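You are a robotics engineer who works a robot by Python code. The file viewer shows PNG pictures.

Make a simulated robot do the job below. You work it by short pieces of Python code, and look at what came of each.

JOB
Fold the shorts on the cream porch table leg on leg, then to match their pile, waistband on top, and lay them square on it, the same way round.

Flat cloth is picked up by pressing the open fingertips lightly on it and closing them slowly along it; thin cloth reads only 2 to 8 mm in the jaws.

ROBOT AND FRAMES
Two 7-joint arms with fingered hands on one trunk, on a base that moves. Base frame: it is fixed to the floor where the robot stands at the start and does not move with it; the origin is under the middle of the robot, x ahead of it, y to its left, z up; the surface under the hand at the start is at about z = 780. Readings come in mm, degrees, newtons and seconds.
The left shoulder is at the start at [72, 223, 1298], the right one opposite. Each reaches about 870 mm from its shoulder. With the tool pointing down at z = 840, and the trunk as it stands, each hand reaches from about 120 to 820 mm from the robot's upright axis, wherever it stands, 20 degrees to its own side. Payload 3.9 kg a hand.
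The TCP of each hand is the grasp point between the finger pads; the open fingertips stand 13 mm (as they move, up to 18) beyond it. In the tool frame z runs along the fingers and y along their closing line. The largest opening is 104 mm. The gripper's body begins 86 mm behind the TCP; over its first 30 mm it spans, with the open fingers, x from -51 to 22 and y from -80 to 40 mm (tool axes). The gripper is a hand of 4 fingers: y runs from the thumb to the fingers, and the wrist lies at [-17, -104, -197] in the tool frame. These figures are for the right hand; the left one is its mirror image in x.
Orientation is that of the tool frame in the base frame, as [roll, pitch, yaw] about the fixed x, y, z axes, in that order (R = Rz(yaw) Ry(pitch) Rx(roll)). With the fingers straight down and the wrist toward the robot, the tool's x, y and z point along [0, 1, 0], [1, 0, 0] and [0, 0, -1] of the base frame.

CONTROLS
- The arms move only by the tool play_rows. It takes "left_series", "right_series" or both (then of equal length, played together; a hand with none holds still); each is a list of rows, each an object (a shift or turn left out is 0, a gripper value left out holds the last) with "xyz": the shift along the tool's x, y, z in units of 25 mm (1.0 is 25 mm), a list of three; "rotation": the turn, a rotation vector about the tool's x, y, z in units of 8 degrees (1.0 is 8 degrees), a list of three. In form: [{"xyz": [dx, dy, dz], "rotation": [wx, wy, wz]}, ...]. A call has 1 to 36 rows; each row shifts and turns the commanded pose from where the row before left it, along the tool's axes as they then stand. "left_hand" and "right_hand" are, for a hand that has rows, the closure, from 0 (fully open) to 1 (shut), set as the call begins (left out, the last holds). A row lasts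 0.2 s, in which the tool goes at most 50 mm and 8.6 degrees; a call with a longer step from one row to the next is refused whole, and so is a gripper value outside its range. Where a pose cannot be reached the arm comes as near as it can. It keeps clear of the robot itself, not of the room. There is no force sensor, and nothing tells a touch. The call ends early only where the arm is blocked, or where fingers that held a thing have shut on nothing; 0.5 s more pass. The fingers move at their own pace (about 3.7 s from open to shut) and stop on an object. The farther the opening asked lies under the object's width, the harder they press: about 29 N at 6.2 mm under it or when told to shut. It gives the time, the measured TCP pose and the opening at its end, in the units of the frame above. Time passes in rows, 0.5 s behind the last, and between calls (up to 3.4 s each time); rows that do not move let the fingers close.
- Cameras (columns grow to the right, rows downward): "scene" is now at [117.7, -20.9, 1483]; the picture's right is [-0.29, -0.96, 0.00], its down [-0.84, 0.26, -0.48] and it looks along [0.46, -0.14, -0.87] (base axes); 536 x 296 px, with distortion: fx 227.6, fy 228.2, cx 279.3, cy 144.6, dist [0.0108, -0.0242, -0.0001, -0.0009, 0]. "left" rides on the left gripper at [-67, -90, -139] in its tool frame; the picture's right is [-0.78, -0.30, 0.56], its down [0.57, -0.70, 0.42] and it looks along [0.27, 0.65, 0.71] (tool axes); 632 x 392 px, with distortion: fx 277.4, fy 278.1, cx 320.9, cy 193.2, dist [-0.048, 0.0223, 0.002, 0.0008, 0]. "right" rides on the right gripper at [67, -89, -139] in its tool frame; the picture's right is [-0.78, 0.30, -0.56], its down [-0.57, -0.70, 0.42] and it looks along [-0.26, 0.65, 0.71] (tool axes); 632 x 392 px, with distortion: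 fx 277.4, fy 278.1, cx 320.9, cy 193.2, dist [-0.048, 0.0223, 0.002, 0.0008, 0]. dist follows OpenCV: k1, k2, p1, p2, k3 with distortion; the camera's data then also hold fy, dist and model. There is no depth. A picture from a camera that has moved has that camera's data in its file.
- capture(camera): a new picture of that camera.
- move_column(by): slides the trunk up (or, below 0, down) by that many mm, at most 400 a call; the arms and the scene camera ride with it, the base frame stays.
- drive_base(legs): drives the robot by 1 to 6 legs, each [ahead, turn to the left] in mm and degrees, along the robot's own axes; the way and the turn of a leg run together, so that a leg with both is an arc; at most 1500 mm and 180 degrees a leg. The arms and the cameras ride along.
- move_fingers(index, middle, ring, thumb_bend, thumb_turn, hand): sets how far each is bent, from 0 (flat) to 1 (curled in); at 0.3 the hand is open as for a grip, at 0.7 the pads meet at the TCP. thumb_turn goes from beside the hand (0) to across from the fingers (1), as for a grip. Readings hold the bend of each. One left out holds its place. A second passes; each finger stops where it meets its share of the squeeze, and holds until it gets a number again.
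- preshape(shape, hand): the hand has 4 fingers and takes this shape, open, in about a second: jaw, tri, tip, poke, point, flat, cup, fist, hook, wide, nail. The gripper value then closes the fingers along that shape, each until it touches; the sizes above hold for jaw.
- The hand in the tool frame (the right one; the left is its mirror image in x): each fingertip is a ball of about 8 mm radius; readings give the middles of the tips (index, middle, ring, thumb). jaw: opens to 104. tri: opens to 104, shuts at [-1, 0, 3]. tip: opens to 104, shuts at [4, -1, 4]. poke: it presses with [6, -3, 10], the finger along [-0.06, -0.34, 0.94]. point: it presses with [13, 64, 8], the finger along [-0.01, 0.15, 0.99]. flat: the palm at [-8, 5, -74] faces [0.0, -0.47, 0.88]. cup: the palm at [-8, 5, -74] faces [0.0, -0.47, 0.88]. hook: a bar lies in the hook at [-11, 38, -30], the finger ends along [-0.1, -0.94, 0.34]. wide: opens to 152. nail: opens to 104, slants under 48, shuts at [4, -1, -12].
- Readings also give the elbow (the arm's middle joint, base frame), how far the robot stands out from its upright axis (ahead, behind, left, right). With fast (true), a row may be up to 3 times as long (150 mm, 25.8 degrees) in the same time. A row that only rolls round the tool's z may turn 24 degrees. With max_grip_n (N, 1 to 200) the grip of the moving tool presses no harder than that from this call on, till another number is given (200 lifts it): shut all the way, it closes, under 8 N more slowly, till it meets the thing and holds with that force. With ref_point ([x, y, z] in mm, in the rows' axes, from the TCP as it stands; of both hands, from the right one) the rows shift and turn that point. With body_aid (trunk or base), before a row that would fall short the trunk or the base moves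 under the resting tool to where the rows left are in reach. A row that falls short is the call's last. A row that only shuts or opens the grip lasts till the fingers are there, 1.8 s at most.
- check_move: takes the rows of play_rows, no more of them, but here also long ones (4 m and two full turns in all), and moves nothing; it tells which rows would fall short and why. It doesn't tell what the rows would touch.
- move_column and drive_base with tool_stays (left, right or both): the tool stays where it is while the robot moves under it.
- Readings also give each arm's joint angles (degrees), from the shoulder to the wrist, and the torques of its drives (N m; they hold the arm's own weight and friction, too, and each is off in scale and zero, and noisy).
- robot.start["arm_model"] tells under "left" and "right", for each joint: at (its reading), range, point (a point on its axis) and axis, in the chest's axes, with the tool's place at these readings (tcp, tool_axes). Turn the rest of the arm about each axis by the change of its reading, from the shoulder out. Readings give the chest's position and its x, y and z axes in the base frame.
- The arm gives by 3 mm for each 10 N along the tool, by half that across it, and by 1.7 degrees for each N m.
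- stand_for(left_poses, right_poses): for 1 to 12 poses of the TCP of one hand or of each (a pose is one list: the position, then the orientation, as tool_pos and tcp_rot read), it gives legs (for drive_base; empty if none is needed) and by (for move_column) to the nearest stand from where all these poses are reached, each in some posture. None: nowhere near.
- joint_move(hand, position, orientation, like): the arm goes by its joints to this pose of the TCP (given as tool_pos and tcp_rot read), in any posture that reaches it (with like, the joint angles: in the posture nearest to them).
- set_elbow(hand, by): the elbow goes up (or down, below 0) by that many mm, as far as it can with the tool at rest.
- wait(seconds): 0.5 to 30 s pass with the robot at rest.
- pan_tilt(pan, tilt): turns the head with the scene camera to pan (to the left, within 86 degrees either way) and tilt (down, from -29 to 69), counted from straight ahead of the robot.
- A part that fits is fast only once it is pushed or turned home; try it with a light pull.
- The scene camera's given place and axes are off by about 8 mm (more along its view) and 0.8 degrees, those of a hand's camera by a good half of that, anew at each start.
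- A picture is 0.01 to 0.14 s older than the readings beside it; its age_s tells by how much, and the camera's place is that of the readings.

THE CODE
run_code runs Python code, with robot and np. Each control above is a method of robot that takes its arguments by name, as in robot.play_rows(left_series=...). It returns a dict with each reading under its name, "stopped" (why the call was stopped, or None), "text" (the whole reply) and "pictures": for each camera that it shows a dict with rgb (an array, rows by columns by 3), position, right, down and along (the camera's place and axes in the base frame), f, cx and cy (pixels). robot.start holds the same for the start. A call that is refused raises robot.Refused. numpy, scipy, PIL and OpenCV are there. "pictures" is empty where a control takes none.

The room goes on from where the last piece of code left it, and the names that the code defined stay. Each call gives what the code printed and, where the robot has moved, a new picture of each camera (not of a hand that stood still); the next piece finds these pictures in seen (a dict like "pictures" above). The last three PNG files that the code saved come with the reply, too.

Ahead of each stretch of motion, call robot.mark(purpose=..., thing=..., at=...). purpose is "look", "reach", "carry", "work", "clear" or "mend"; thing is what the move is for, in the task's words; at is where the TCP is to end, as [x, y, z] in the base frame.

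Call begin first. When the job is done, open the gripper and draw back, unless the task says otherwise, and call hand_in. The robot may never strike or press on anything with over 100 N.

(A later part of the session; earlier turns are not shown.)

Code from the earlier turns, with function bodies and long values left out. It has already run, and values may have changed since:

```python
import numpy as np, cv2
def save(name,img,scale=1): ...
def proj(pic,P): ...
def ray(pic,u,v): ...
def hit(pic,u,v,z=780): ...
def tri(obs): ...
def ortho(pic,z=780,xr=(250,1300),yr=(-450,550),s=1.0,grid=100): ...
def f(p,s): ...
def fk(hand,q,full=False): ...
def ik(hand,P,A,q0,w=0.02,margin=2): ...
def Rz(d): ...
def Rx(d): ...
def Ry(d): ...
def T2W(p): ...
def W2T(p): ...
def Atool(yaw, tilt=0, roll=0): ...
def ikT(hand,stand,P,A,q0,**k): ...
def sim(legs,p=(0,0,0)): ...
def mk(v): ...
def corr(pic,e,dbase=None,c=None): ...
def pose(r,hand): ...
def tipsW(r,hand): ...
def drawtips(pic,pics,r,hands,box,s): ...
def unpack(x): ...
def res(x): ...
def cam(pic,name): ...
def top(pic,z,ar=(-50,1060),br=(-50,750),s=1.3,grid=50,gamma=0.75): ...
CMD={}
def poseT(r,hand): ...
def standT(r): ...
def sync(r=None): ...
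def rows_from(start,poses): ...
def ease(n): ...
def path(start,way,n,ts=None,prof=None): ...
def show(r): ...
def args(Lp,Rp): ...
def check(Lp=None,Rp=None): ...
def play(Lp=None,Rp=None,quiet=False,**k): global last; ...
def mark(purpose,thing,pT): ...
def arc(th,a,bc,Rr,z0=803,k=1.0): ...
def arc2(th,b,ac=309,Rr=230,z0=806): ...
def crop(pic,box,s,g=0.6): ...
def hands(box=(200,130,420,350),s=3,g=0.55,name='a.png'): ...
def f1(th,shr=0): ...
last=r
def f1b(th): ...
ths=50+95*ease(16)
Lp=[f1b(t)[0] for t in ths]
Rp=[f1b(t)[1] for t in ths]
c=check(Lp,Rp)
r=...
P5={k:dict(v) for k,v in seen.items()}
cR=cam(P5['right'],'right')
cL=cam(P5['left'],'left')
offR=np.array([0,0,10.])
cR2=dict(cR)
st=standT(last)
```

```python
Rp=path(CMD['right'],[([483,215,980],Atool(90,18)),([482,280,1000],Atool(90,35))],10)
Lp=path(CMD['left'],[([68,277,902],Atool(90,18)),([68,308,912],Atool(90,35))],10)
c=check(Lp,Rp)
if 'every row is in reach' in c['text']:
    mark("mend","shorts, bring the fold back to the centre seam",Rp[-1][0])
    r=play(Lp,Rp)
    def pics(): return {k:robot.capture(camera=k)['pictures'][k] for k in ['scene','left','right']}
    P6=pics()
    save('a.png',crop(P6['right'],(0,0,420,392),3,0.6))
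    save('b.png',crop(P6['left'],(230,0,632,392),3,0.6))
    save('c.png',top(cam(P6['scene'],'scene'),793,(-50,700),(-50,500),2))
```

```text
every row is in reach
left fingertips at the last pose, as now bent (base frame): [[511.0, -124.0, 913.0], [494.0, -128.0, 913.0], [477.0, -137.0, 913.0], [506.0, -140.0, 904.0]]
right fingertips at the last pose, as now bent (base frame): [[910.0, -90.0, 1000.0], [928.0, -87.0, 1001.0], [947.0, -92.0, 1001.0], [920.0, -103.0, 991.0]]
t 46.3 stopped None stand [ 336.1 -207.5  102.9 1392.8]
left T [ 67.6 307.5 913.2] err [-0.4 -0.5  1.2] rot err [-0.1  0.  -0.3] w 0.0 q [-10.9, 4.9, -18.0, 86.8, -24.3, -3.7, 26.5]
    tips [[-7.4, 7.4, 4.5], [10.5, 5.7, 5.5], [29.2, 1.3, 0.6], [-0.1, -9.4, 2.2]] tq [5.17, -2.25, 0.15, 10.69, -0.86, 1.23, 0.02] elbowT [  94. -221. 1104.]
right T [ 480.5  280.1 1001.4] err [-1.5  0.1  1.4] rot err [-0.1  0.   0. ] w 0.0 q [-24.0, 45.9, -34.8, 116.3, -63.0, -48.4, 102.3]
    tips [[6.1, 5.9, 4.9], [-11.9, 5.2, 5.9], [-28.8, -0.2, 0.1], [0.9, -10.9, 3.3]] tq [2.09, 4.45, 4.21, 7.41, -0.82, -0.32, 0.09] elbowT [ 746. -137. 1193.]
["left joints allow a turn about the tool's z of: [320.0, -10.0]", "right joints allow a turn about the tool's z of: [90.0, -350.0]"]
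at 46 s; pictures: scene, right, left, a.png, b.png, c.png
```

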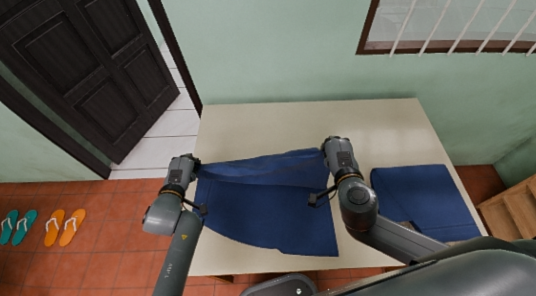

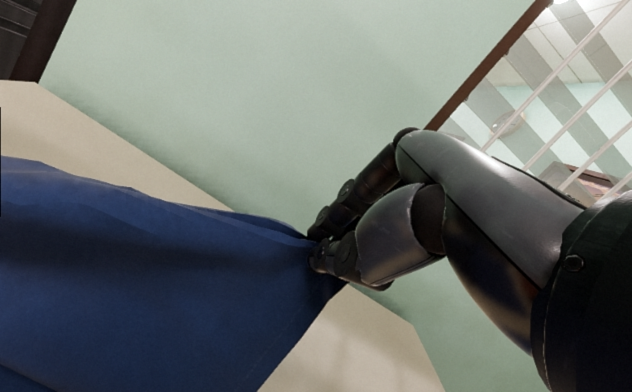

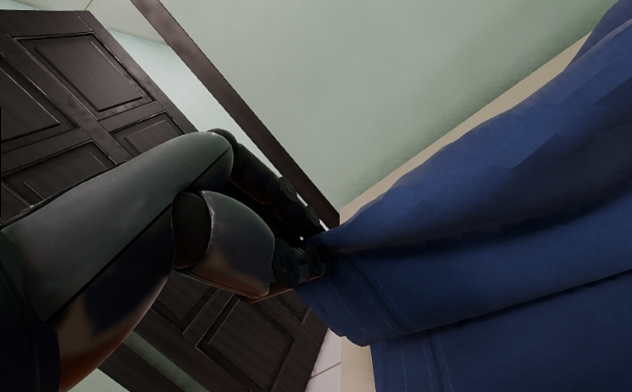

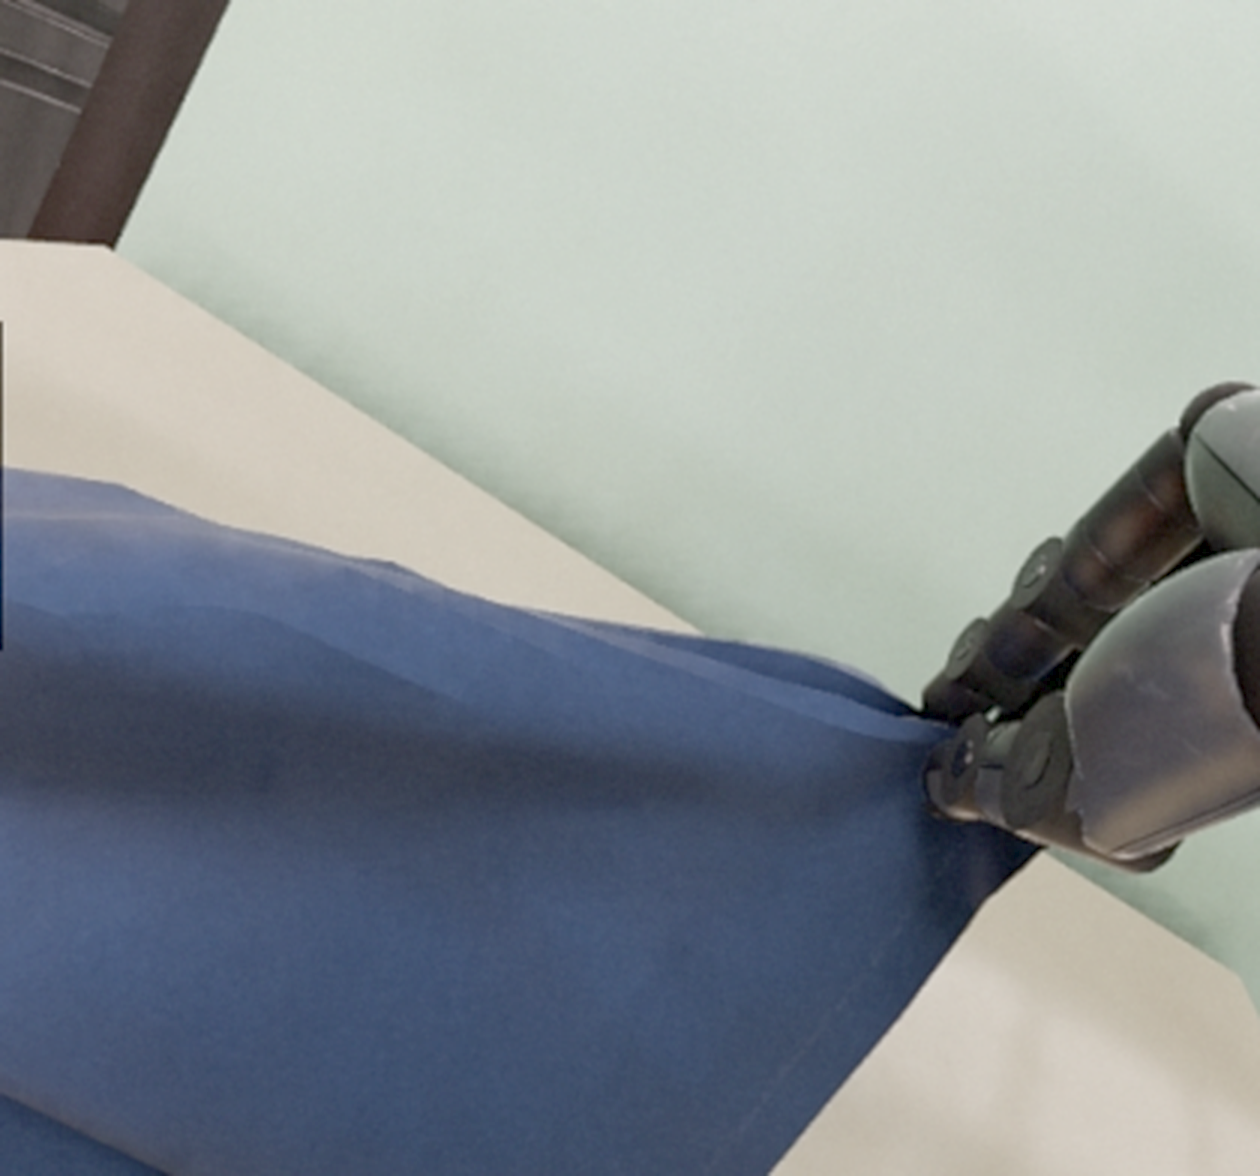

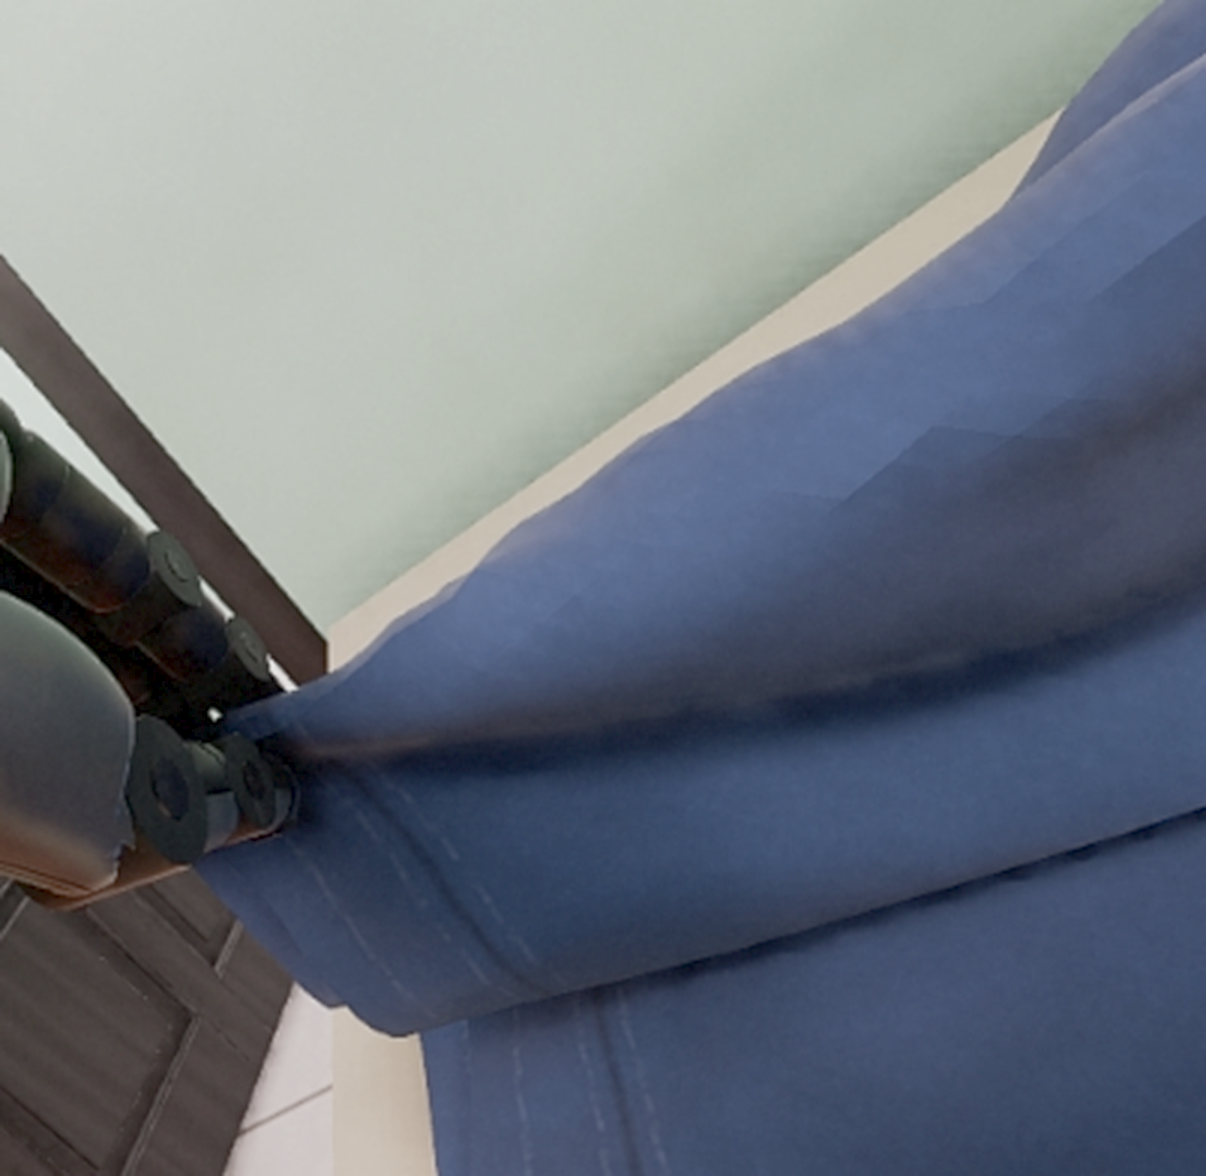

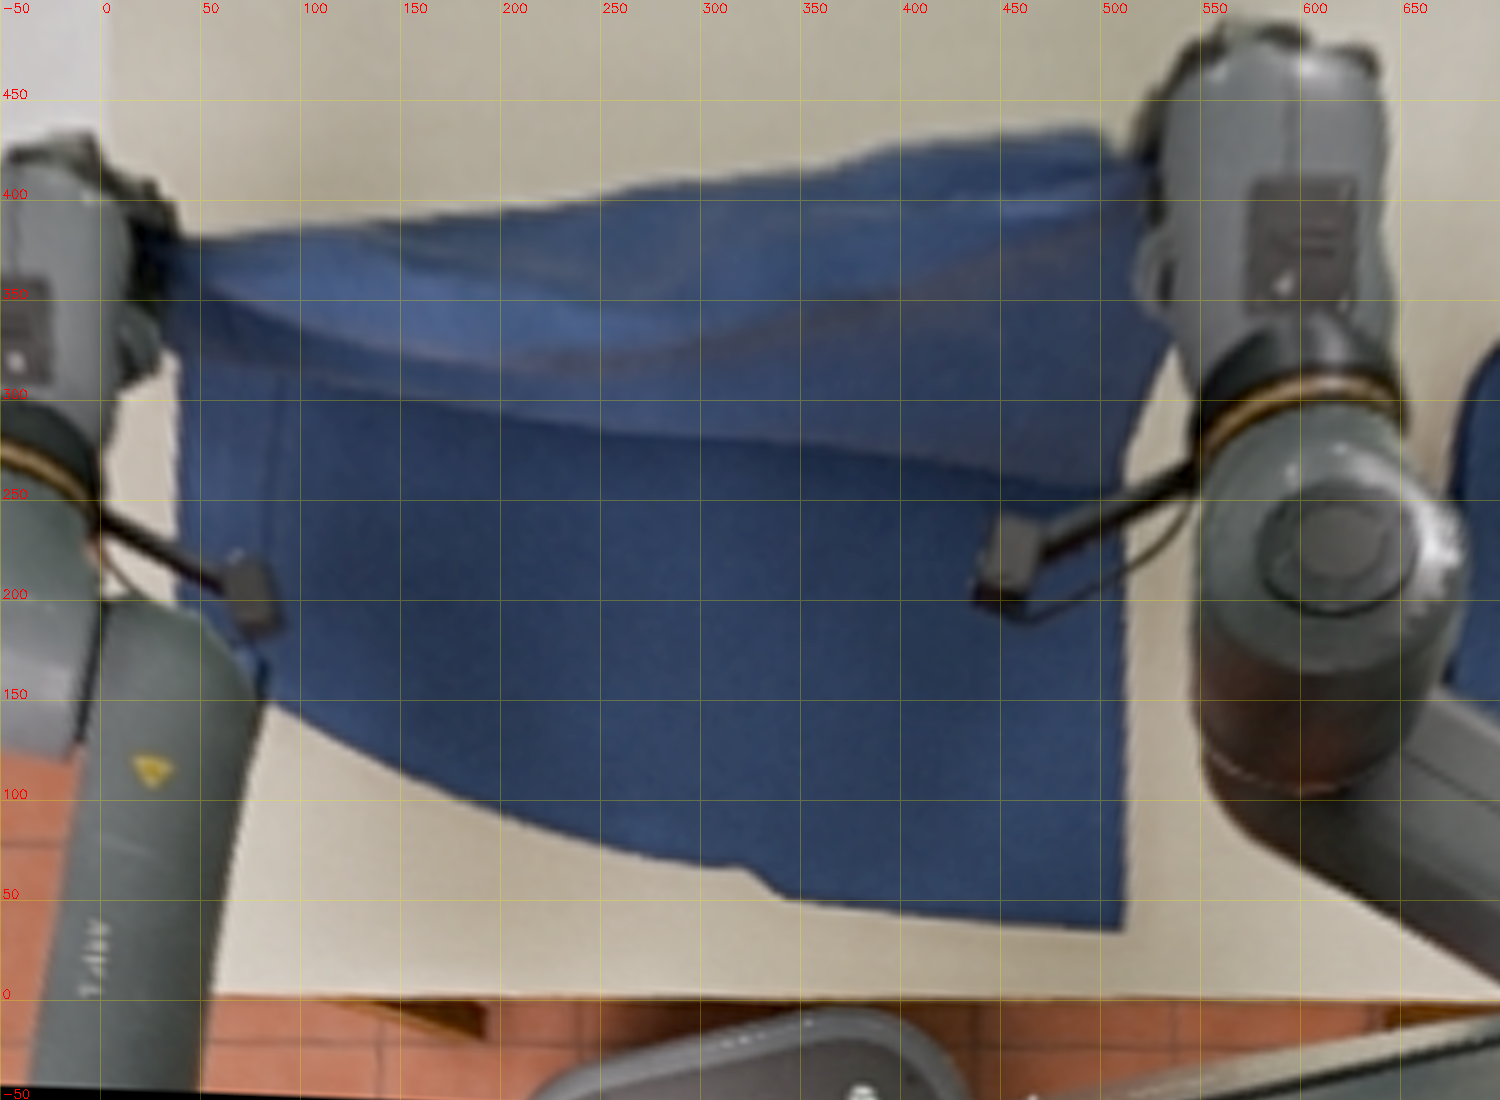

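```python
Rp=path(CMD['right'],[([483,368,1020],Atool(90,35))],6)+path(([483,368,1020],Atool(90,35)),[([484,275,925],Atool(90,38)),([485,185,858],Atool(90,40))],14)
Lp=path(CMD['left'],[([67,360,922],Atool(90,35))],6)+path(([67,360,922],Atool(90,35)),[([66,315,878],Atool(90,38)),([66,272,848],Atool(90,40))],14)
c=check(Lp,Rp)
if 'every row is in reach' in c['text']:
    mark("work","shorts, fold leg on leg",Rp[-1][0])
    r=play(Lp,Rp)
    P7=pics()
    save('a.png',crop(P7['right'],(0,0,420,392),3,0.6))
    save('b.png',crop(P7['left'],(230,0,632,392),3,0.6))
    save('c.png',top(cam(P7['scene'],'scene'),797,(-50,700),(-50,500),2))
```

```text
every row is in reach
left fingertips at the last pose, as now bent (base frame): [[514.0, -160.0, 849.0], [497.0, -164.0, 849.0], [480.0, -173.0, 849.0], [510.0, -175.0, 840.0]]
right fingertips at the last pose, as now bent (base frame): [[927.0, -183.0, 860.0], [945.0, -180.0, 860.0], [964.0, -185.0, 860.0], [936.0, -196.0, 850.0]]
t 54.2 stopped None stand [ 336.3 -207.5  102.9 1392.4]
left T [ 65.5 271.5 848.9] err [-0.5 -0.5  0.9] rot err [ 0.1 -0.1 -0.2] w 0.0 q [-13.4, -1.0, -12.2, 74.6, -17.0, 15.3, 12.3]
    tips [[-7.4, 7.4, 4.5], [10.5, 5.7, 5.5], [29.2, 1.3, 0.6], [-0.1, -9.4, 2.2]] tq [4.65, -2.51, -0.62, 10.09, -0.67, 1.25, 0.08] elbowT [ 123. -225. 1105.]
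right T [482.8 184.2 860.1] err [-2.2 -0.8  2.1] rot err [-0.2  0.2 -0.2] w 0.0 q [-24.5, 39.1, -46.4, 88.2, -96.1, -57.2, 137.8]
    tips [[6.1, 5.9, 4.9], [-11.9, 5.2, 5.9], [-28.8, -0.2, 0.1], [0.9, -10.9, 3.3]] tq [-0.96, 4.33, 2.09, 5.91, -0.31, -0.88, 0.03] elbowT [ 717. -156. 1172.]
["left joints allow a turn about the tool's z of: [310.0, -10.0]", "right joints allow a turn about the tool's z of: [110.0, -340.0]"]
at 54 s; pictures: scene, right, left, a.png, b.png, c.png
```

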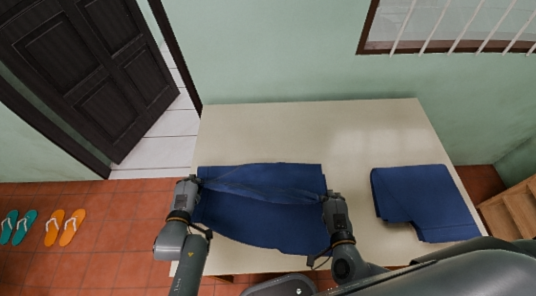

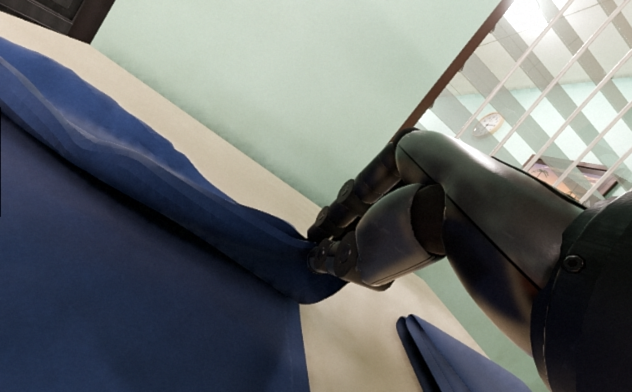

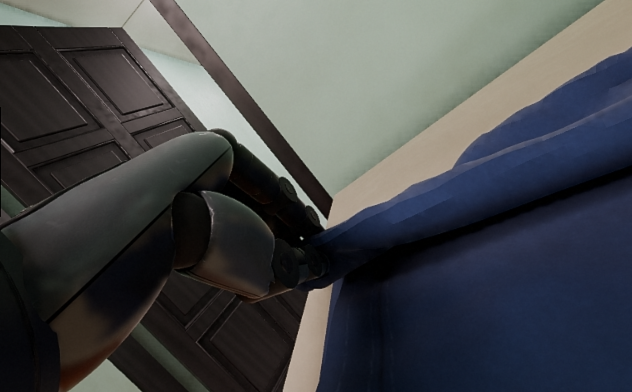

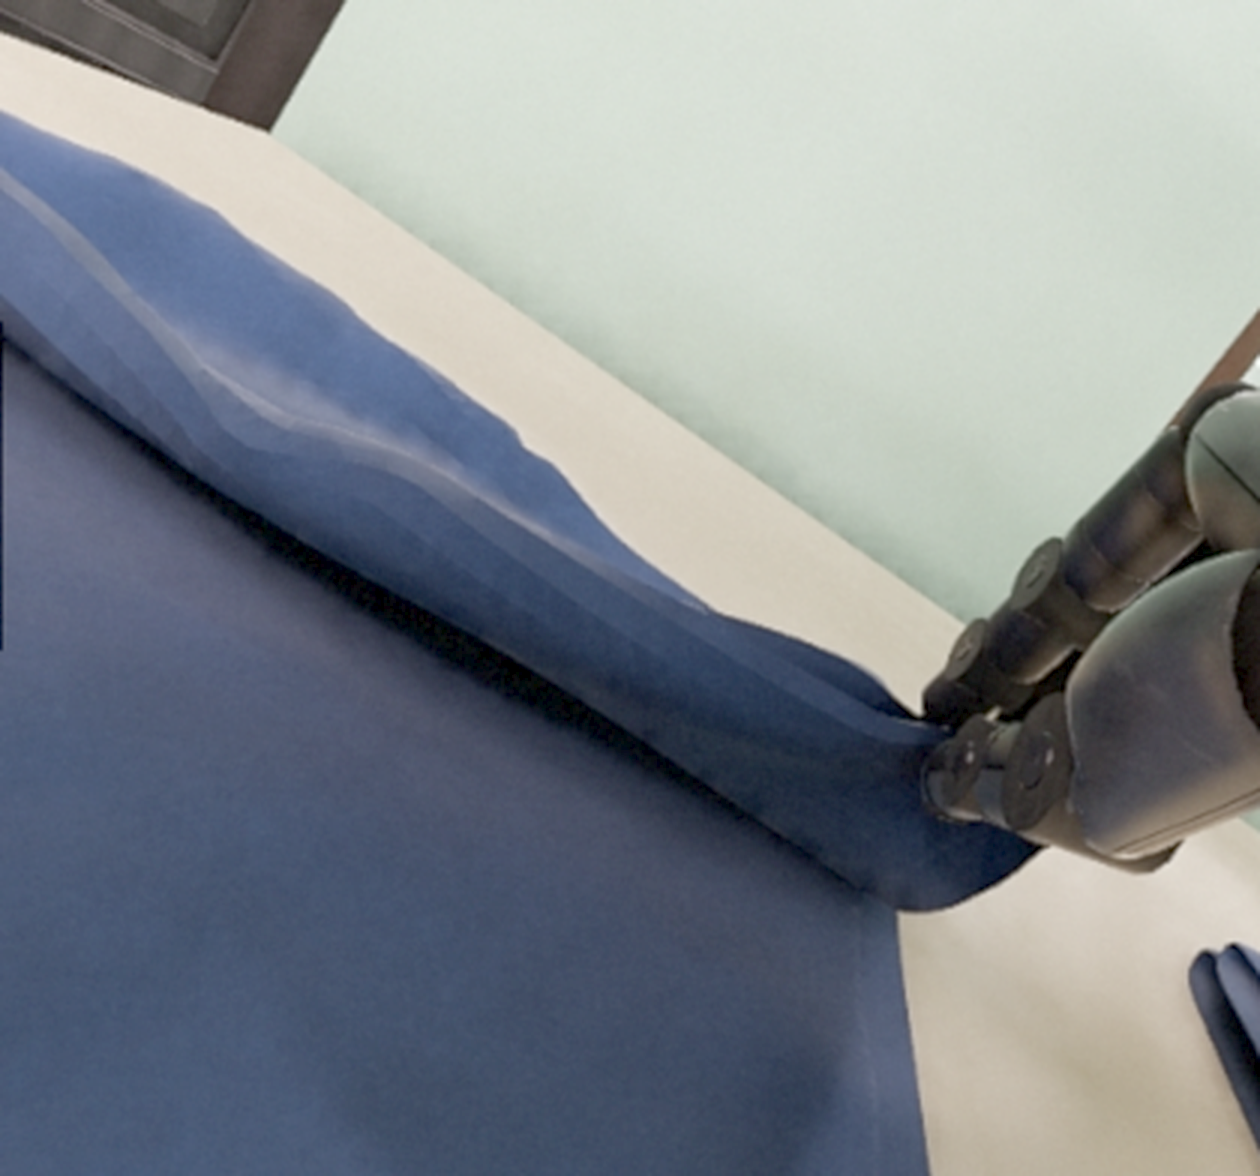

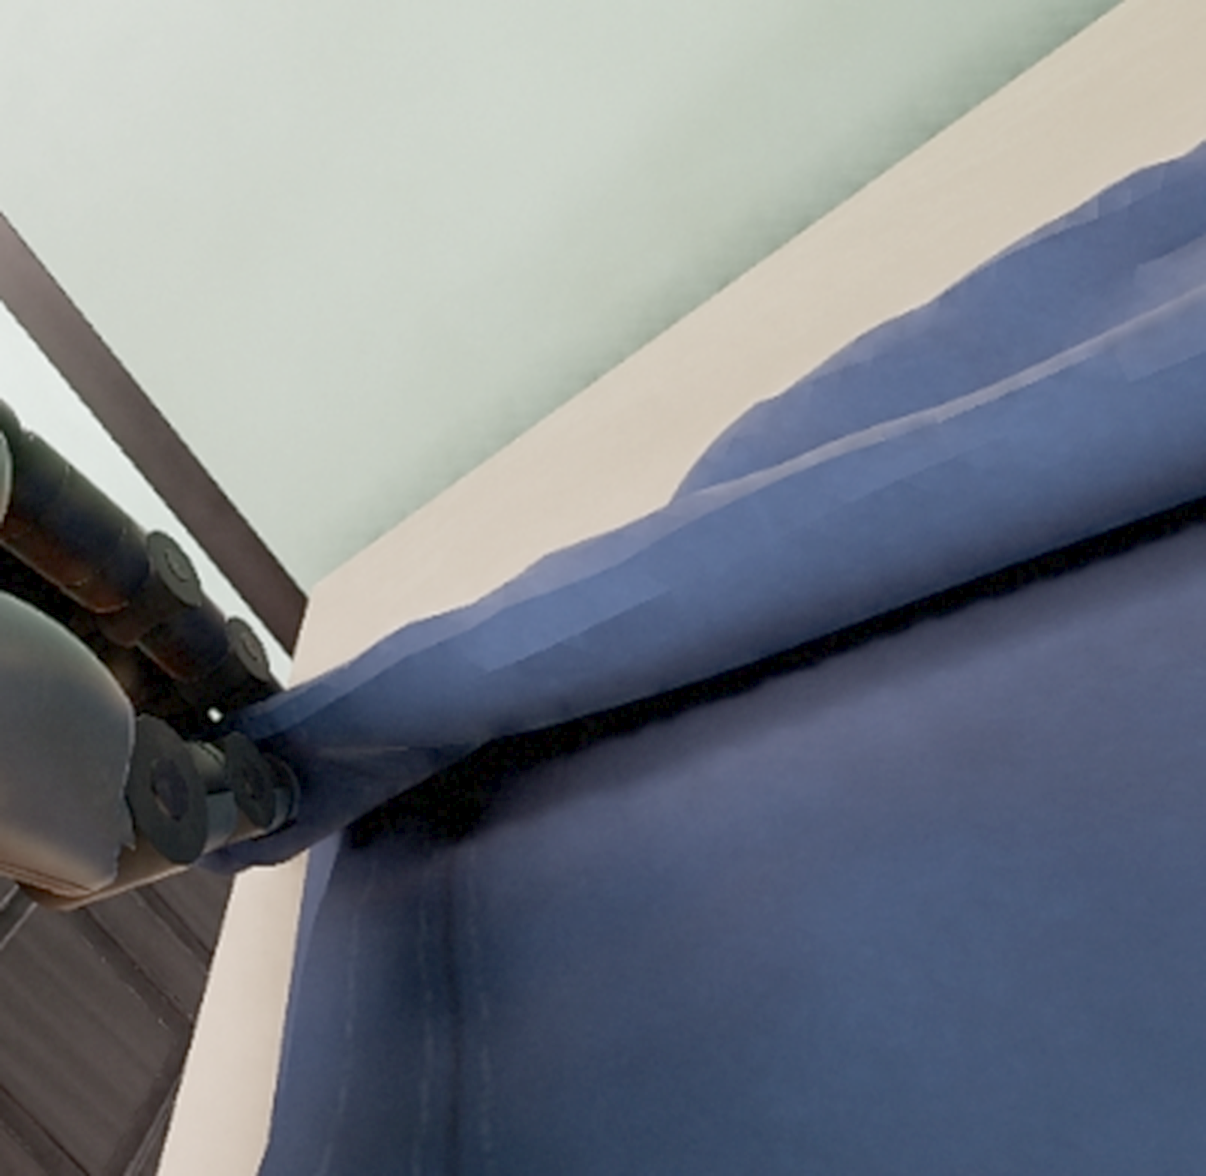

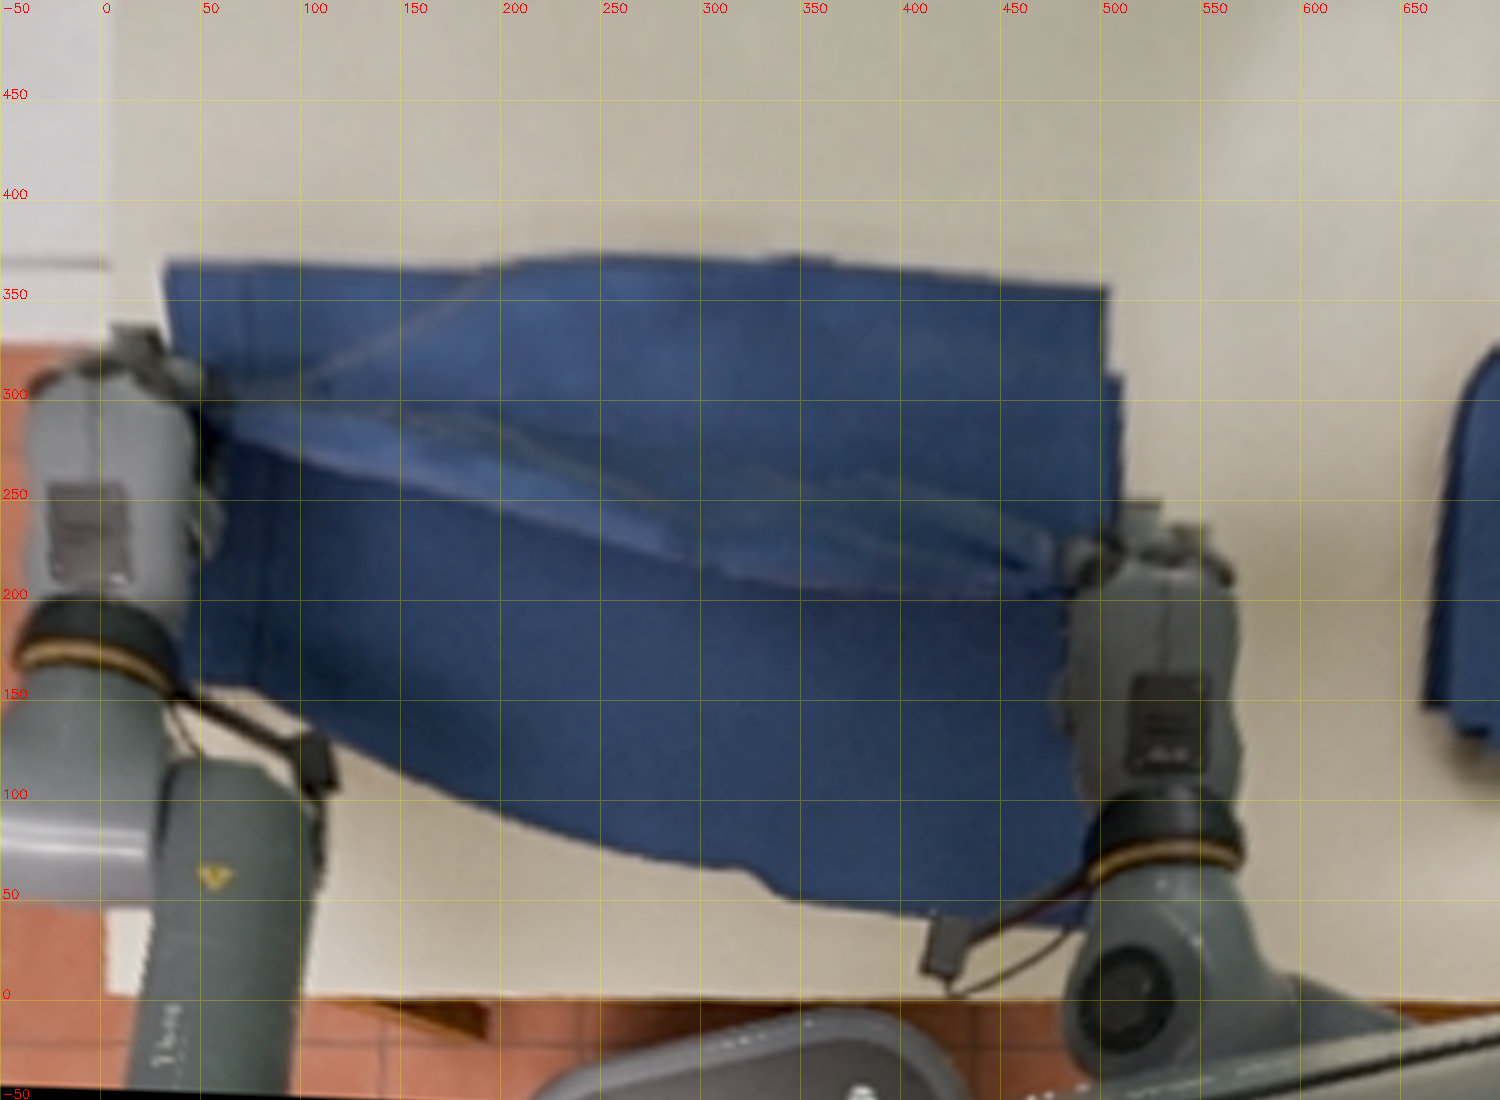

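```python
Rp=path(CMD['right'],[([490,135,845],Atool(90,42))],7)
Lp=path(CMD['left'],[([66,235,840],Atool(90,42))],7)
c=check(Lp,Rp)
def look(z=797,ar=(-50,700),br=(-50,500),s=2):
    P=pics()
    save('a.png',np.hstack([crop(P['left'],(230,0,632,392),2,0.6),crop(P['right'],(0,0,420,392),2,0.6)]))
    save('c.png',top(cam(P['scene'],'scene'),z,ar,br,s,gamma=0.6)); return P
if 'every row is in reach' in c['text']:
    mark("work","shorts, fold leg on leg",Rp[-1][0])
    r=play(Lp,Rp)
    P8=look()
```

```text
every row is in reach
left fingertips at the last pose, as now bent (base frame): [[520.0, -197.0, 842.0], [502.0, -200.0, 841.0], [486.0, -209.0, 841.0], [515.0, -212.0, 832.0]]
right fingertips at the last pose, as now bent (base frame): [[940.0, -232.0, 847.0], [957.0, -229.0, 847.0], [976.0, -234.0, 847.0], [949.0, -244.0, 837.0]]
t 56.5 stopped None stand [ 336.3 -207.7  102.9 1392.4]
left T [ 65.4 234.1 841. ] err [-0.6 -0.9  1. ] rot err [-0.1 -0.2 -0.3] w 0.0 q [-18.6, -0.2, -12.6, 75.9, -16.8, 20.9, 11.5]
    tips [[-7.4, 7.4, 4.5], [10.5, 5.7, 5.5], [29.2, 1.3, 0.6], [-0.1, -9.4, 2.2]] tq [3.58, -1.03, -0.4, 9.64, -0.51, 1.27, 0.04] elbowT [ 127. -252. 1109.]
right T [487.7 134.3 846.6] err [-2.3 -0.7  1.6] rot err [-0.1  0.2 -0.1] w 0.0 q [-27.2, 38.5, -49.9, 84.4, -102.0, -64.1, 143.5]
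    tips [[6.1, 5.9, 4.9], [-11.9, 5.2, 5.9], [-28.8, -0.2, 0.1], [0.9, -10.9, 3.3]] tq [-2.55, 4.54, 1.42, 5.33, -0.22, -1.05, -0.02] elbowT [ 716. -171. 1175.]
["left joints allow a turn about the tool's z of: [310.0, -10.0]", "right joints allow a turn about the tool's z of: [90.0, -330.0]"]
at 56 s; pictures: scene, right, left, a.png, c.png
```

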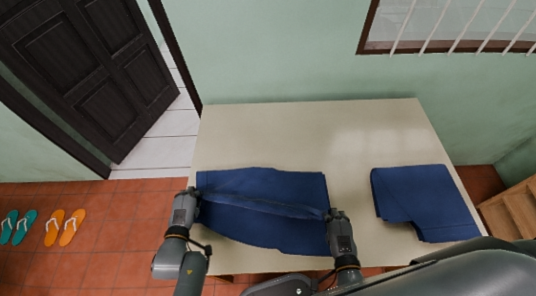

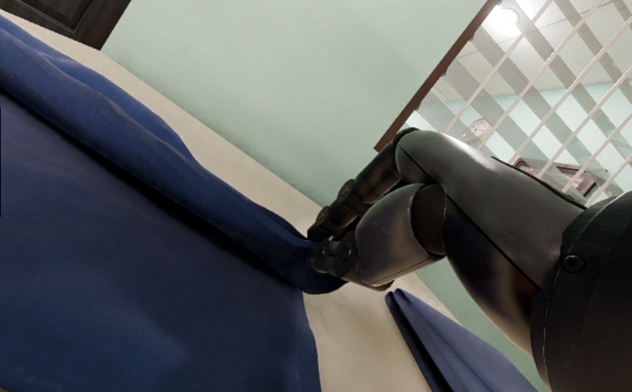

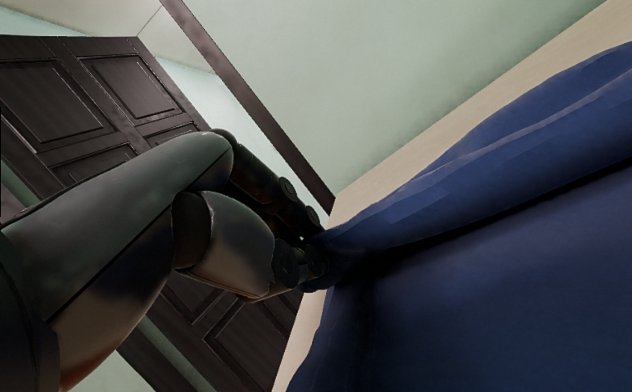

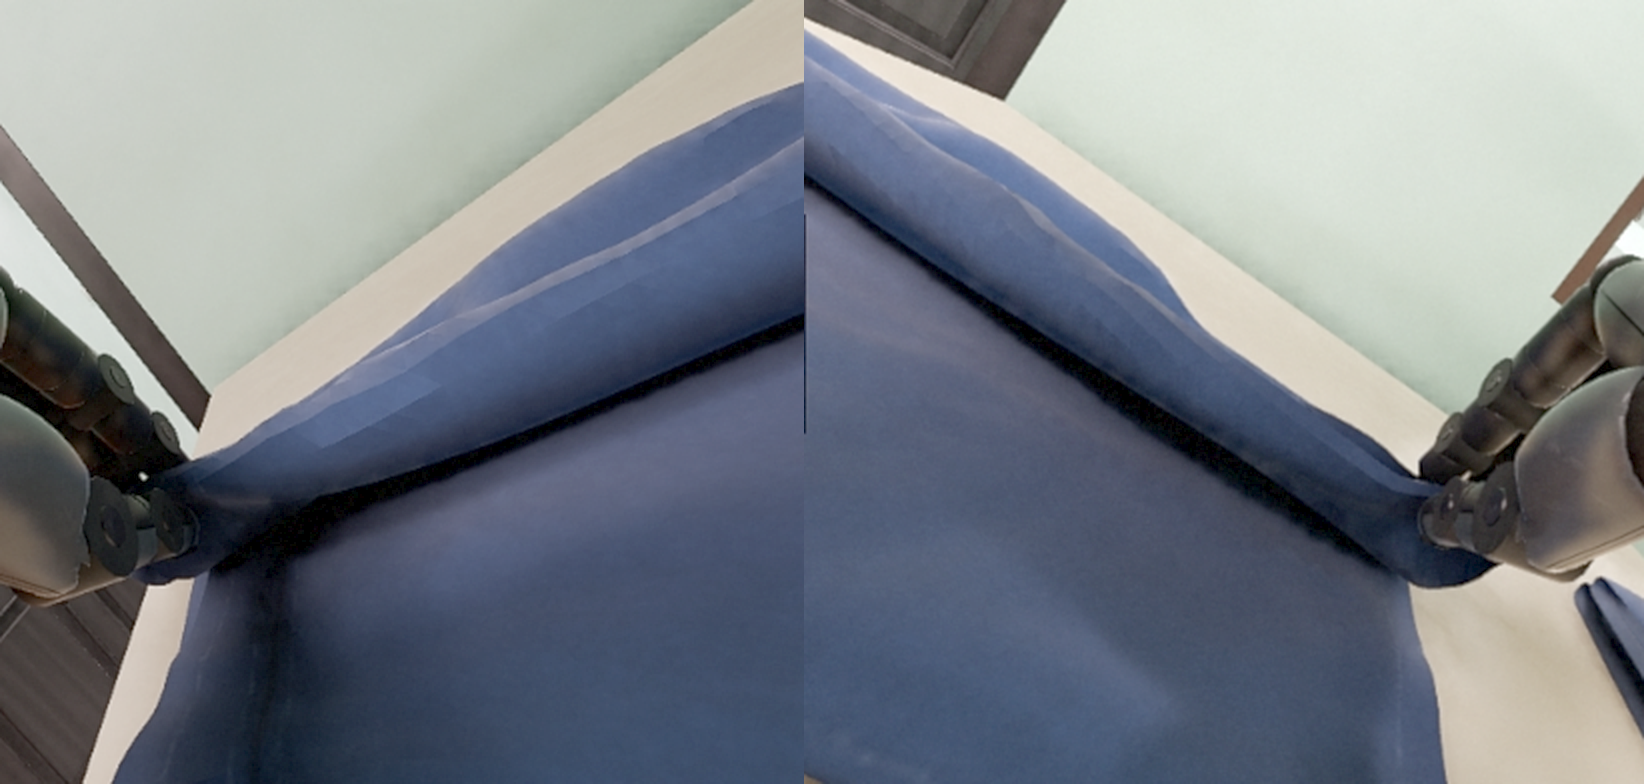

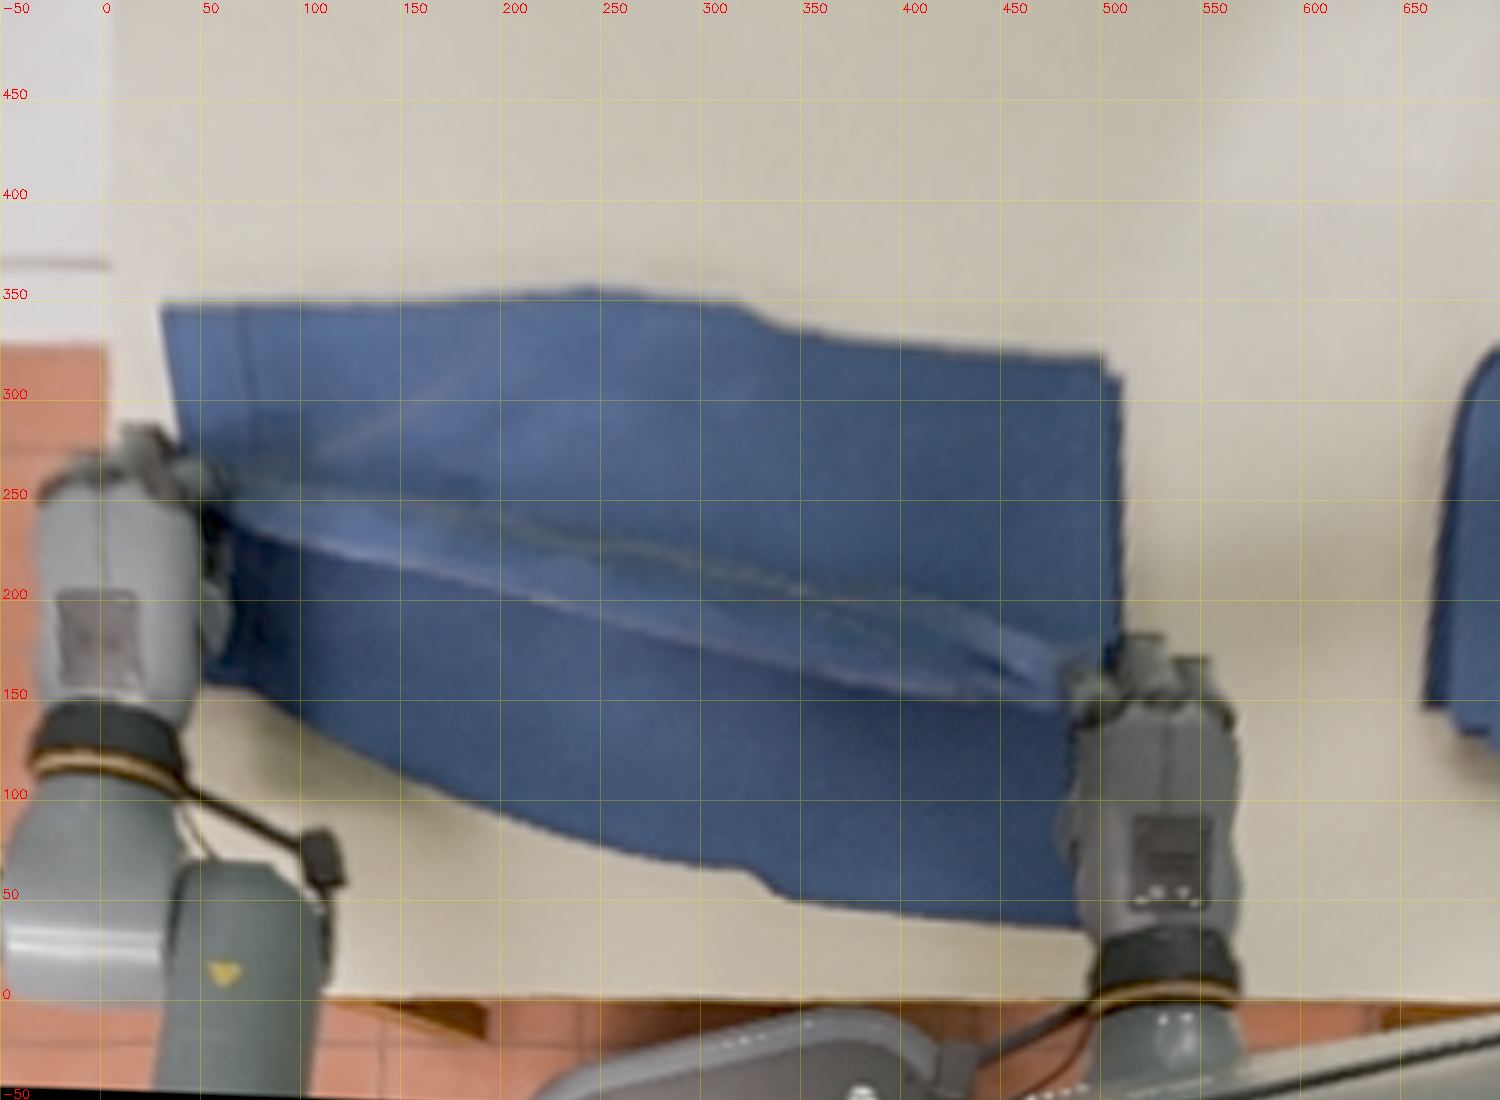

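```python
Rp=path(CMD['right'],[([496,124,840],Atool(90,42))],3)
Lp=path(CMD['left'],[([68,230,838],Atool(90,42))],3)
Rp2=[Rp[-1]]*3+path(Rp[-1],[([500,75,846],Atool(90,36)),([525,35,880],Atool(90,20))],10)
Lp2=[Lp[-1]]*3+path(Lp[-1],[([62,175,846],Atool(90,36)),([35,125,885],Atool(90,20))],10)
c=check(Lp+Lp2,Rp+Rp2)
if 'every row is in reach' in c['text']:
    mark("work","shorts, fold leg on leg",Rp[-1][0])
    r=play(Lp,Rp,quiet=True)
    mark("clear","shorts",Rp2[-1][0])
    r=play(Lp2,Rp2,left_hand=0.5,right_hand=0.5)
    P9=look()
```

```text
every row is in reach
left fingertips at the last pose, as now bent (base frame): [[506.0, -311.0, 884.0], [489.0, -314.0, 883.0], [472.0, -323.0, 885.0], [502.0, -328.0, 880.0]]
right fingertips at the last pose, as now bent (base frame): [[990.0, -326.0, 879.0], [1008.0, -323.0, 879.0], [1027.0, -327.0, 882.0], [999.0, -341.0, 874.0]]
t 61.5 stopped None stand [ 336.3 -207.8  102.9 1392.4]
left T [ 34.2 124.6 886.3] err [-0.8 -0.4  1.3] rot err [ 0.2 -0.   0. ] w 52.6 q [-35.0, 24.7, -22.7, 109.7, -16.5, -12.4, 29.0]
    tips [[-9.6, 34.3, 3.8], [11.1, 34.4, 2.4], [31.6, 33.8, 0.0], [-0.3, -34.6, 2.4]] tq [0.08, 2.14, 1.03, 9.52, -0.88, 1.11, 0.01] elbowT [  42. -362. 1163.]
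right T [522.9  34.  881.3] err [-2.1 -1.   1.3] rot err [-0.3  0.3 -0.1] w 52.6 q [-45.5, 53.9, -47.9, 110.0, -84.9, -54.3, 129.6]
    tips [[10.7, 33.6, 4.5], [-10.4, 34.0, 4.1], [-31.2, 34.5, 1.1], [0.6, -34.5, 3.3]] tq [-4.25, 4.32, 0.15, 5.25, -0.7, -0.73, 0.09] elbowT [ 773. -216. 1267.]
["left joints allow a turn about the tool's z of: [310.0, -20.0]", "right joints allow a turn about the tool's z of: [110.0, -100.0]"]
at 61 s; pictures: scene, right, left, a.png, c.png
```

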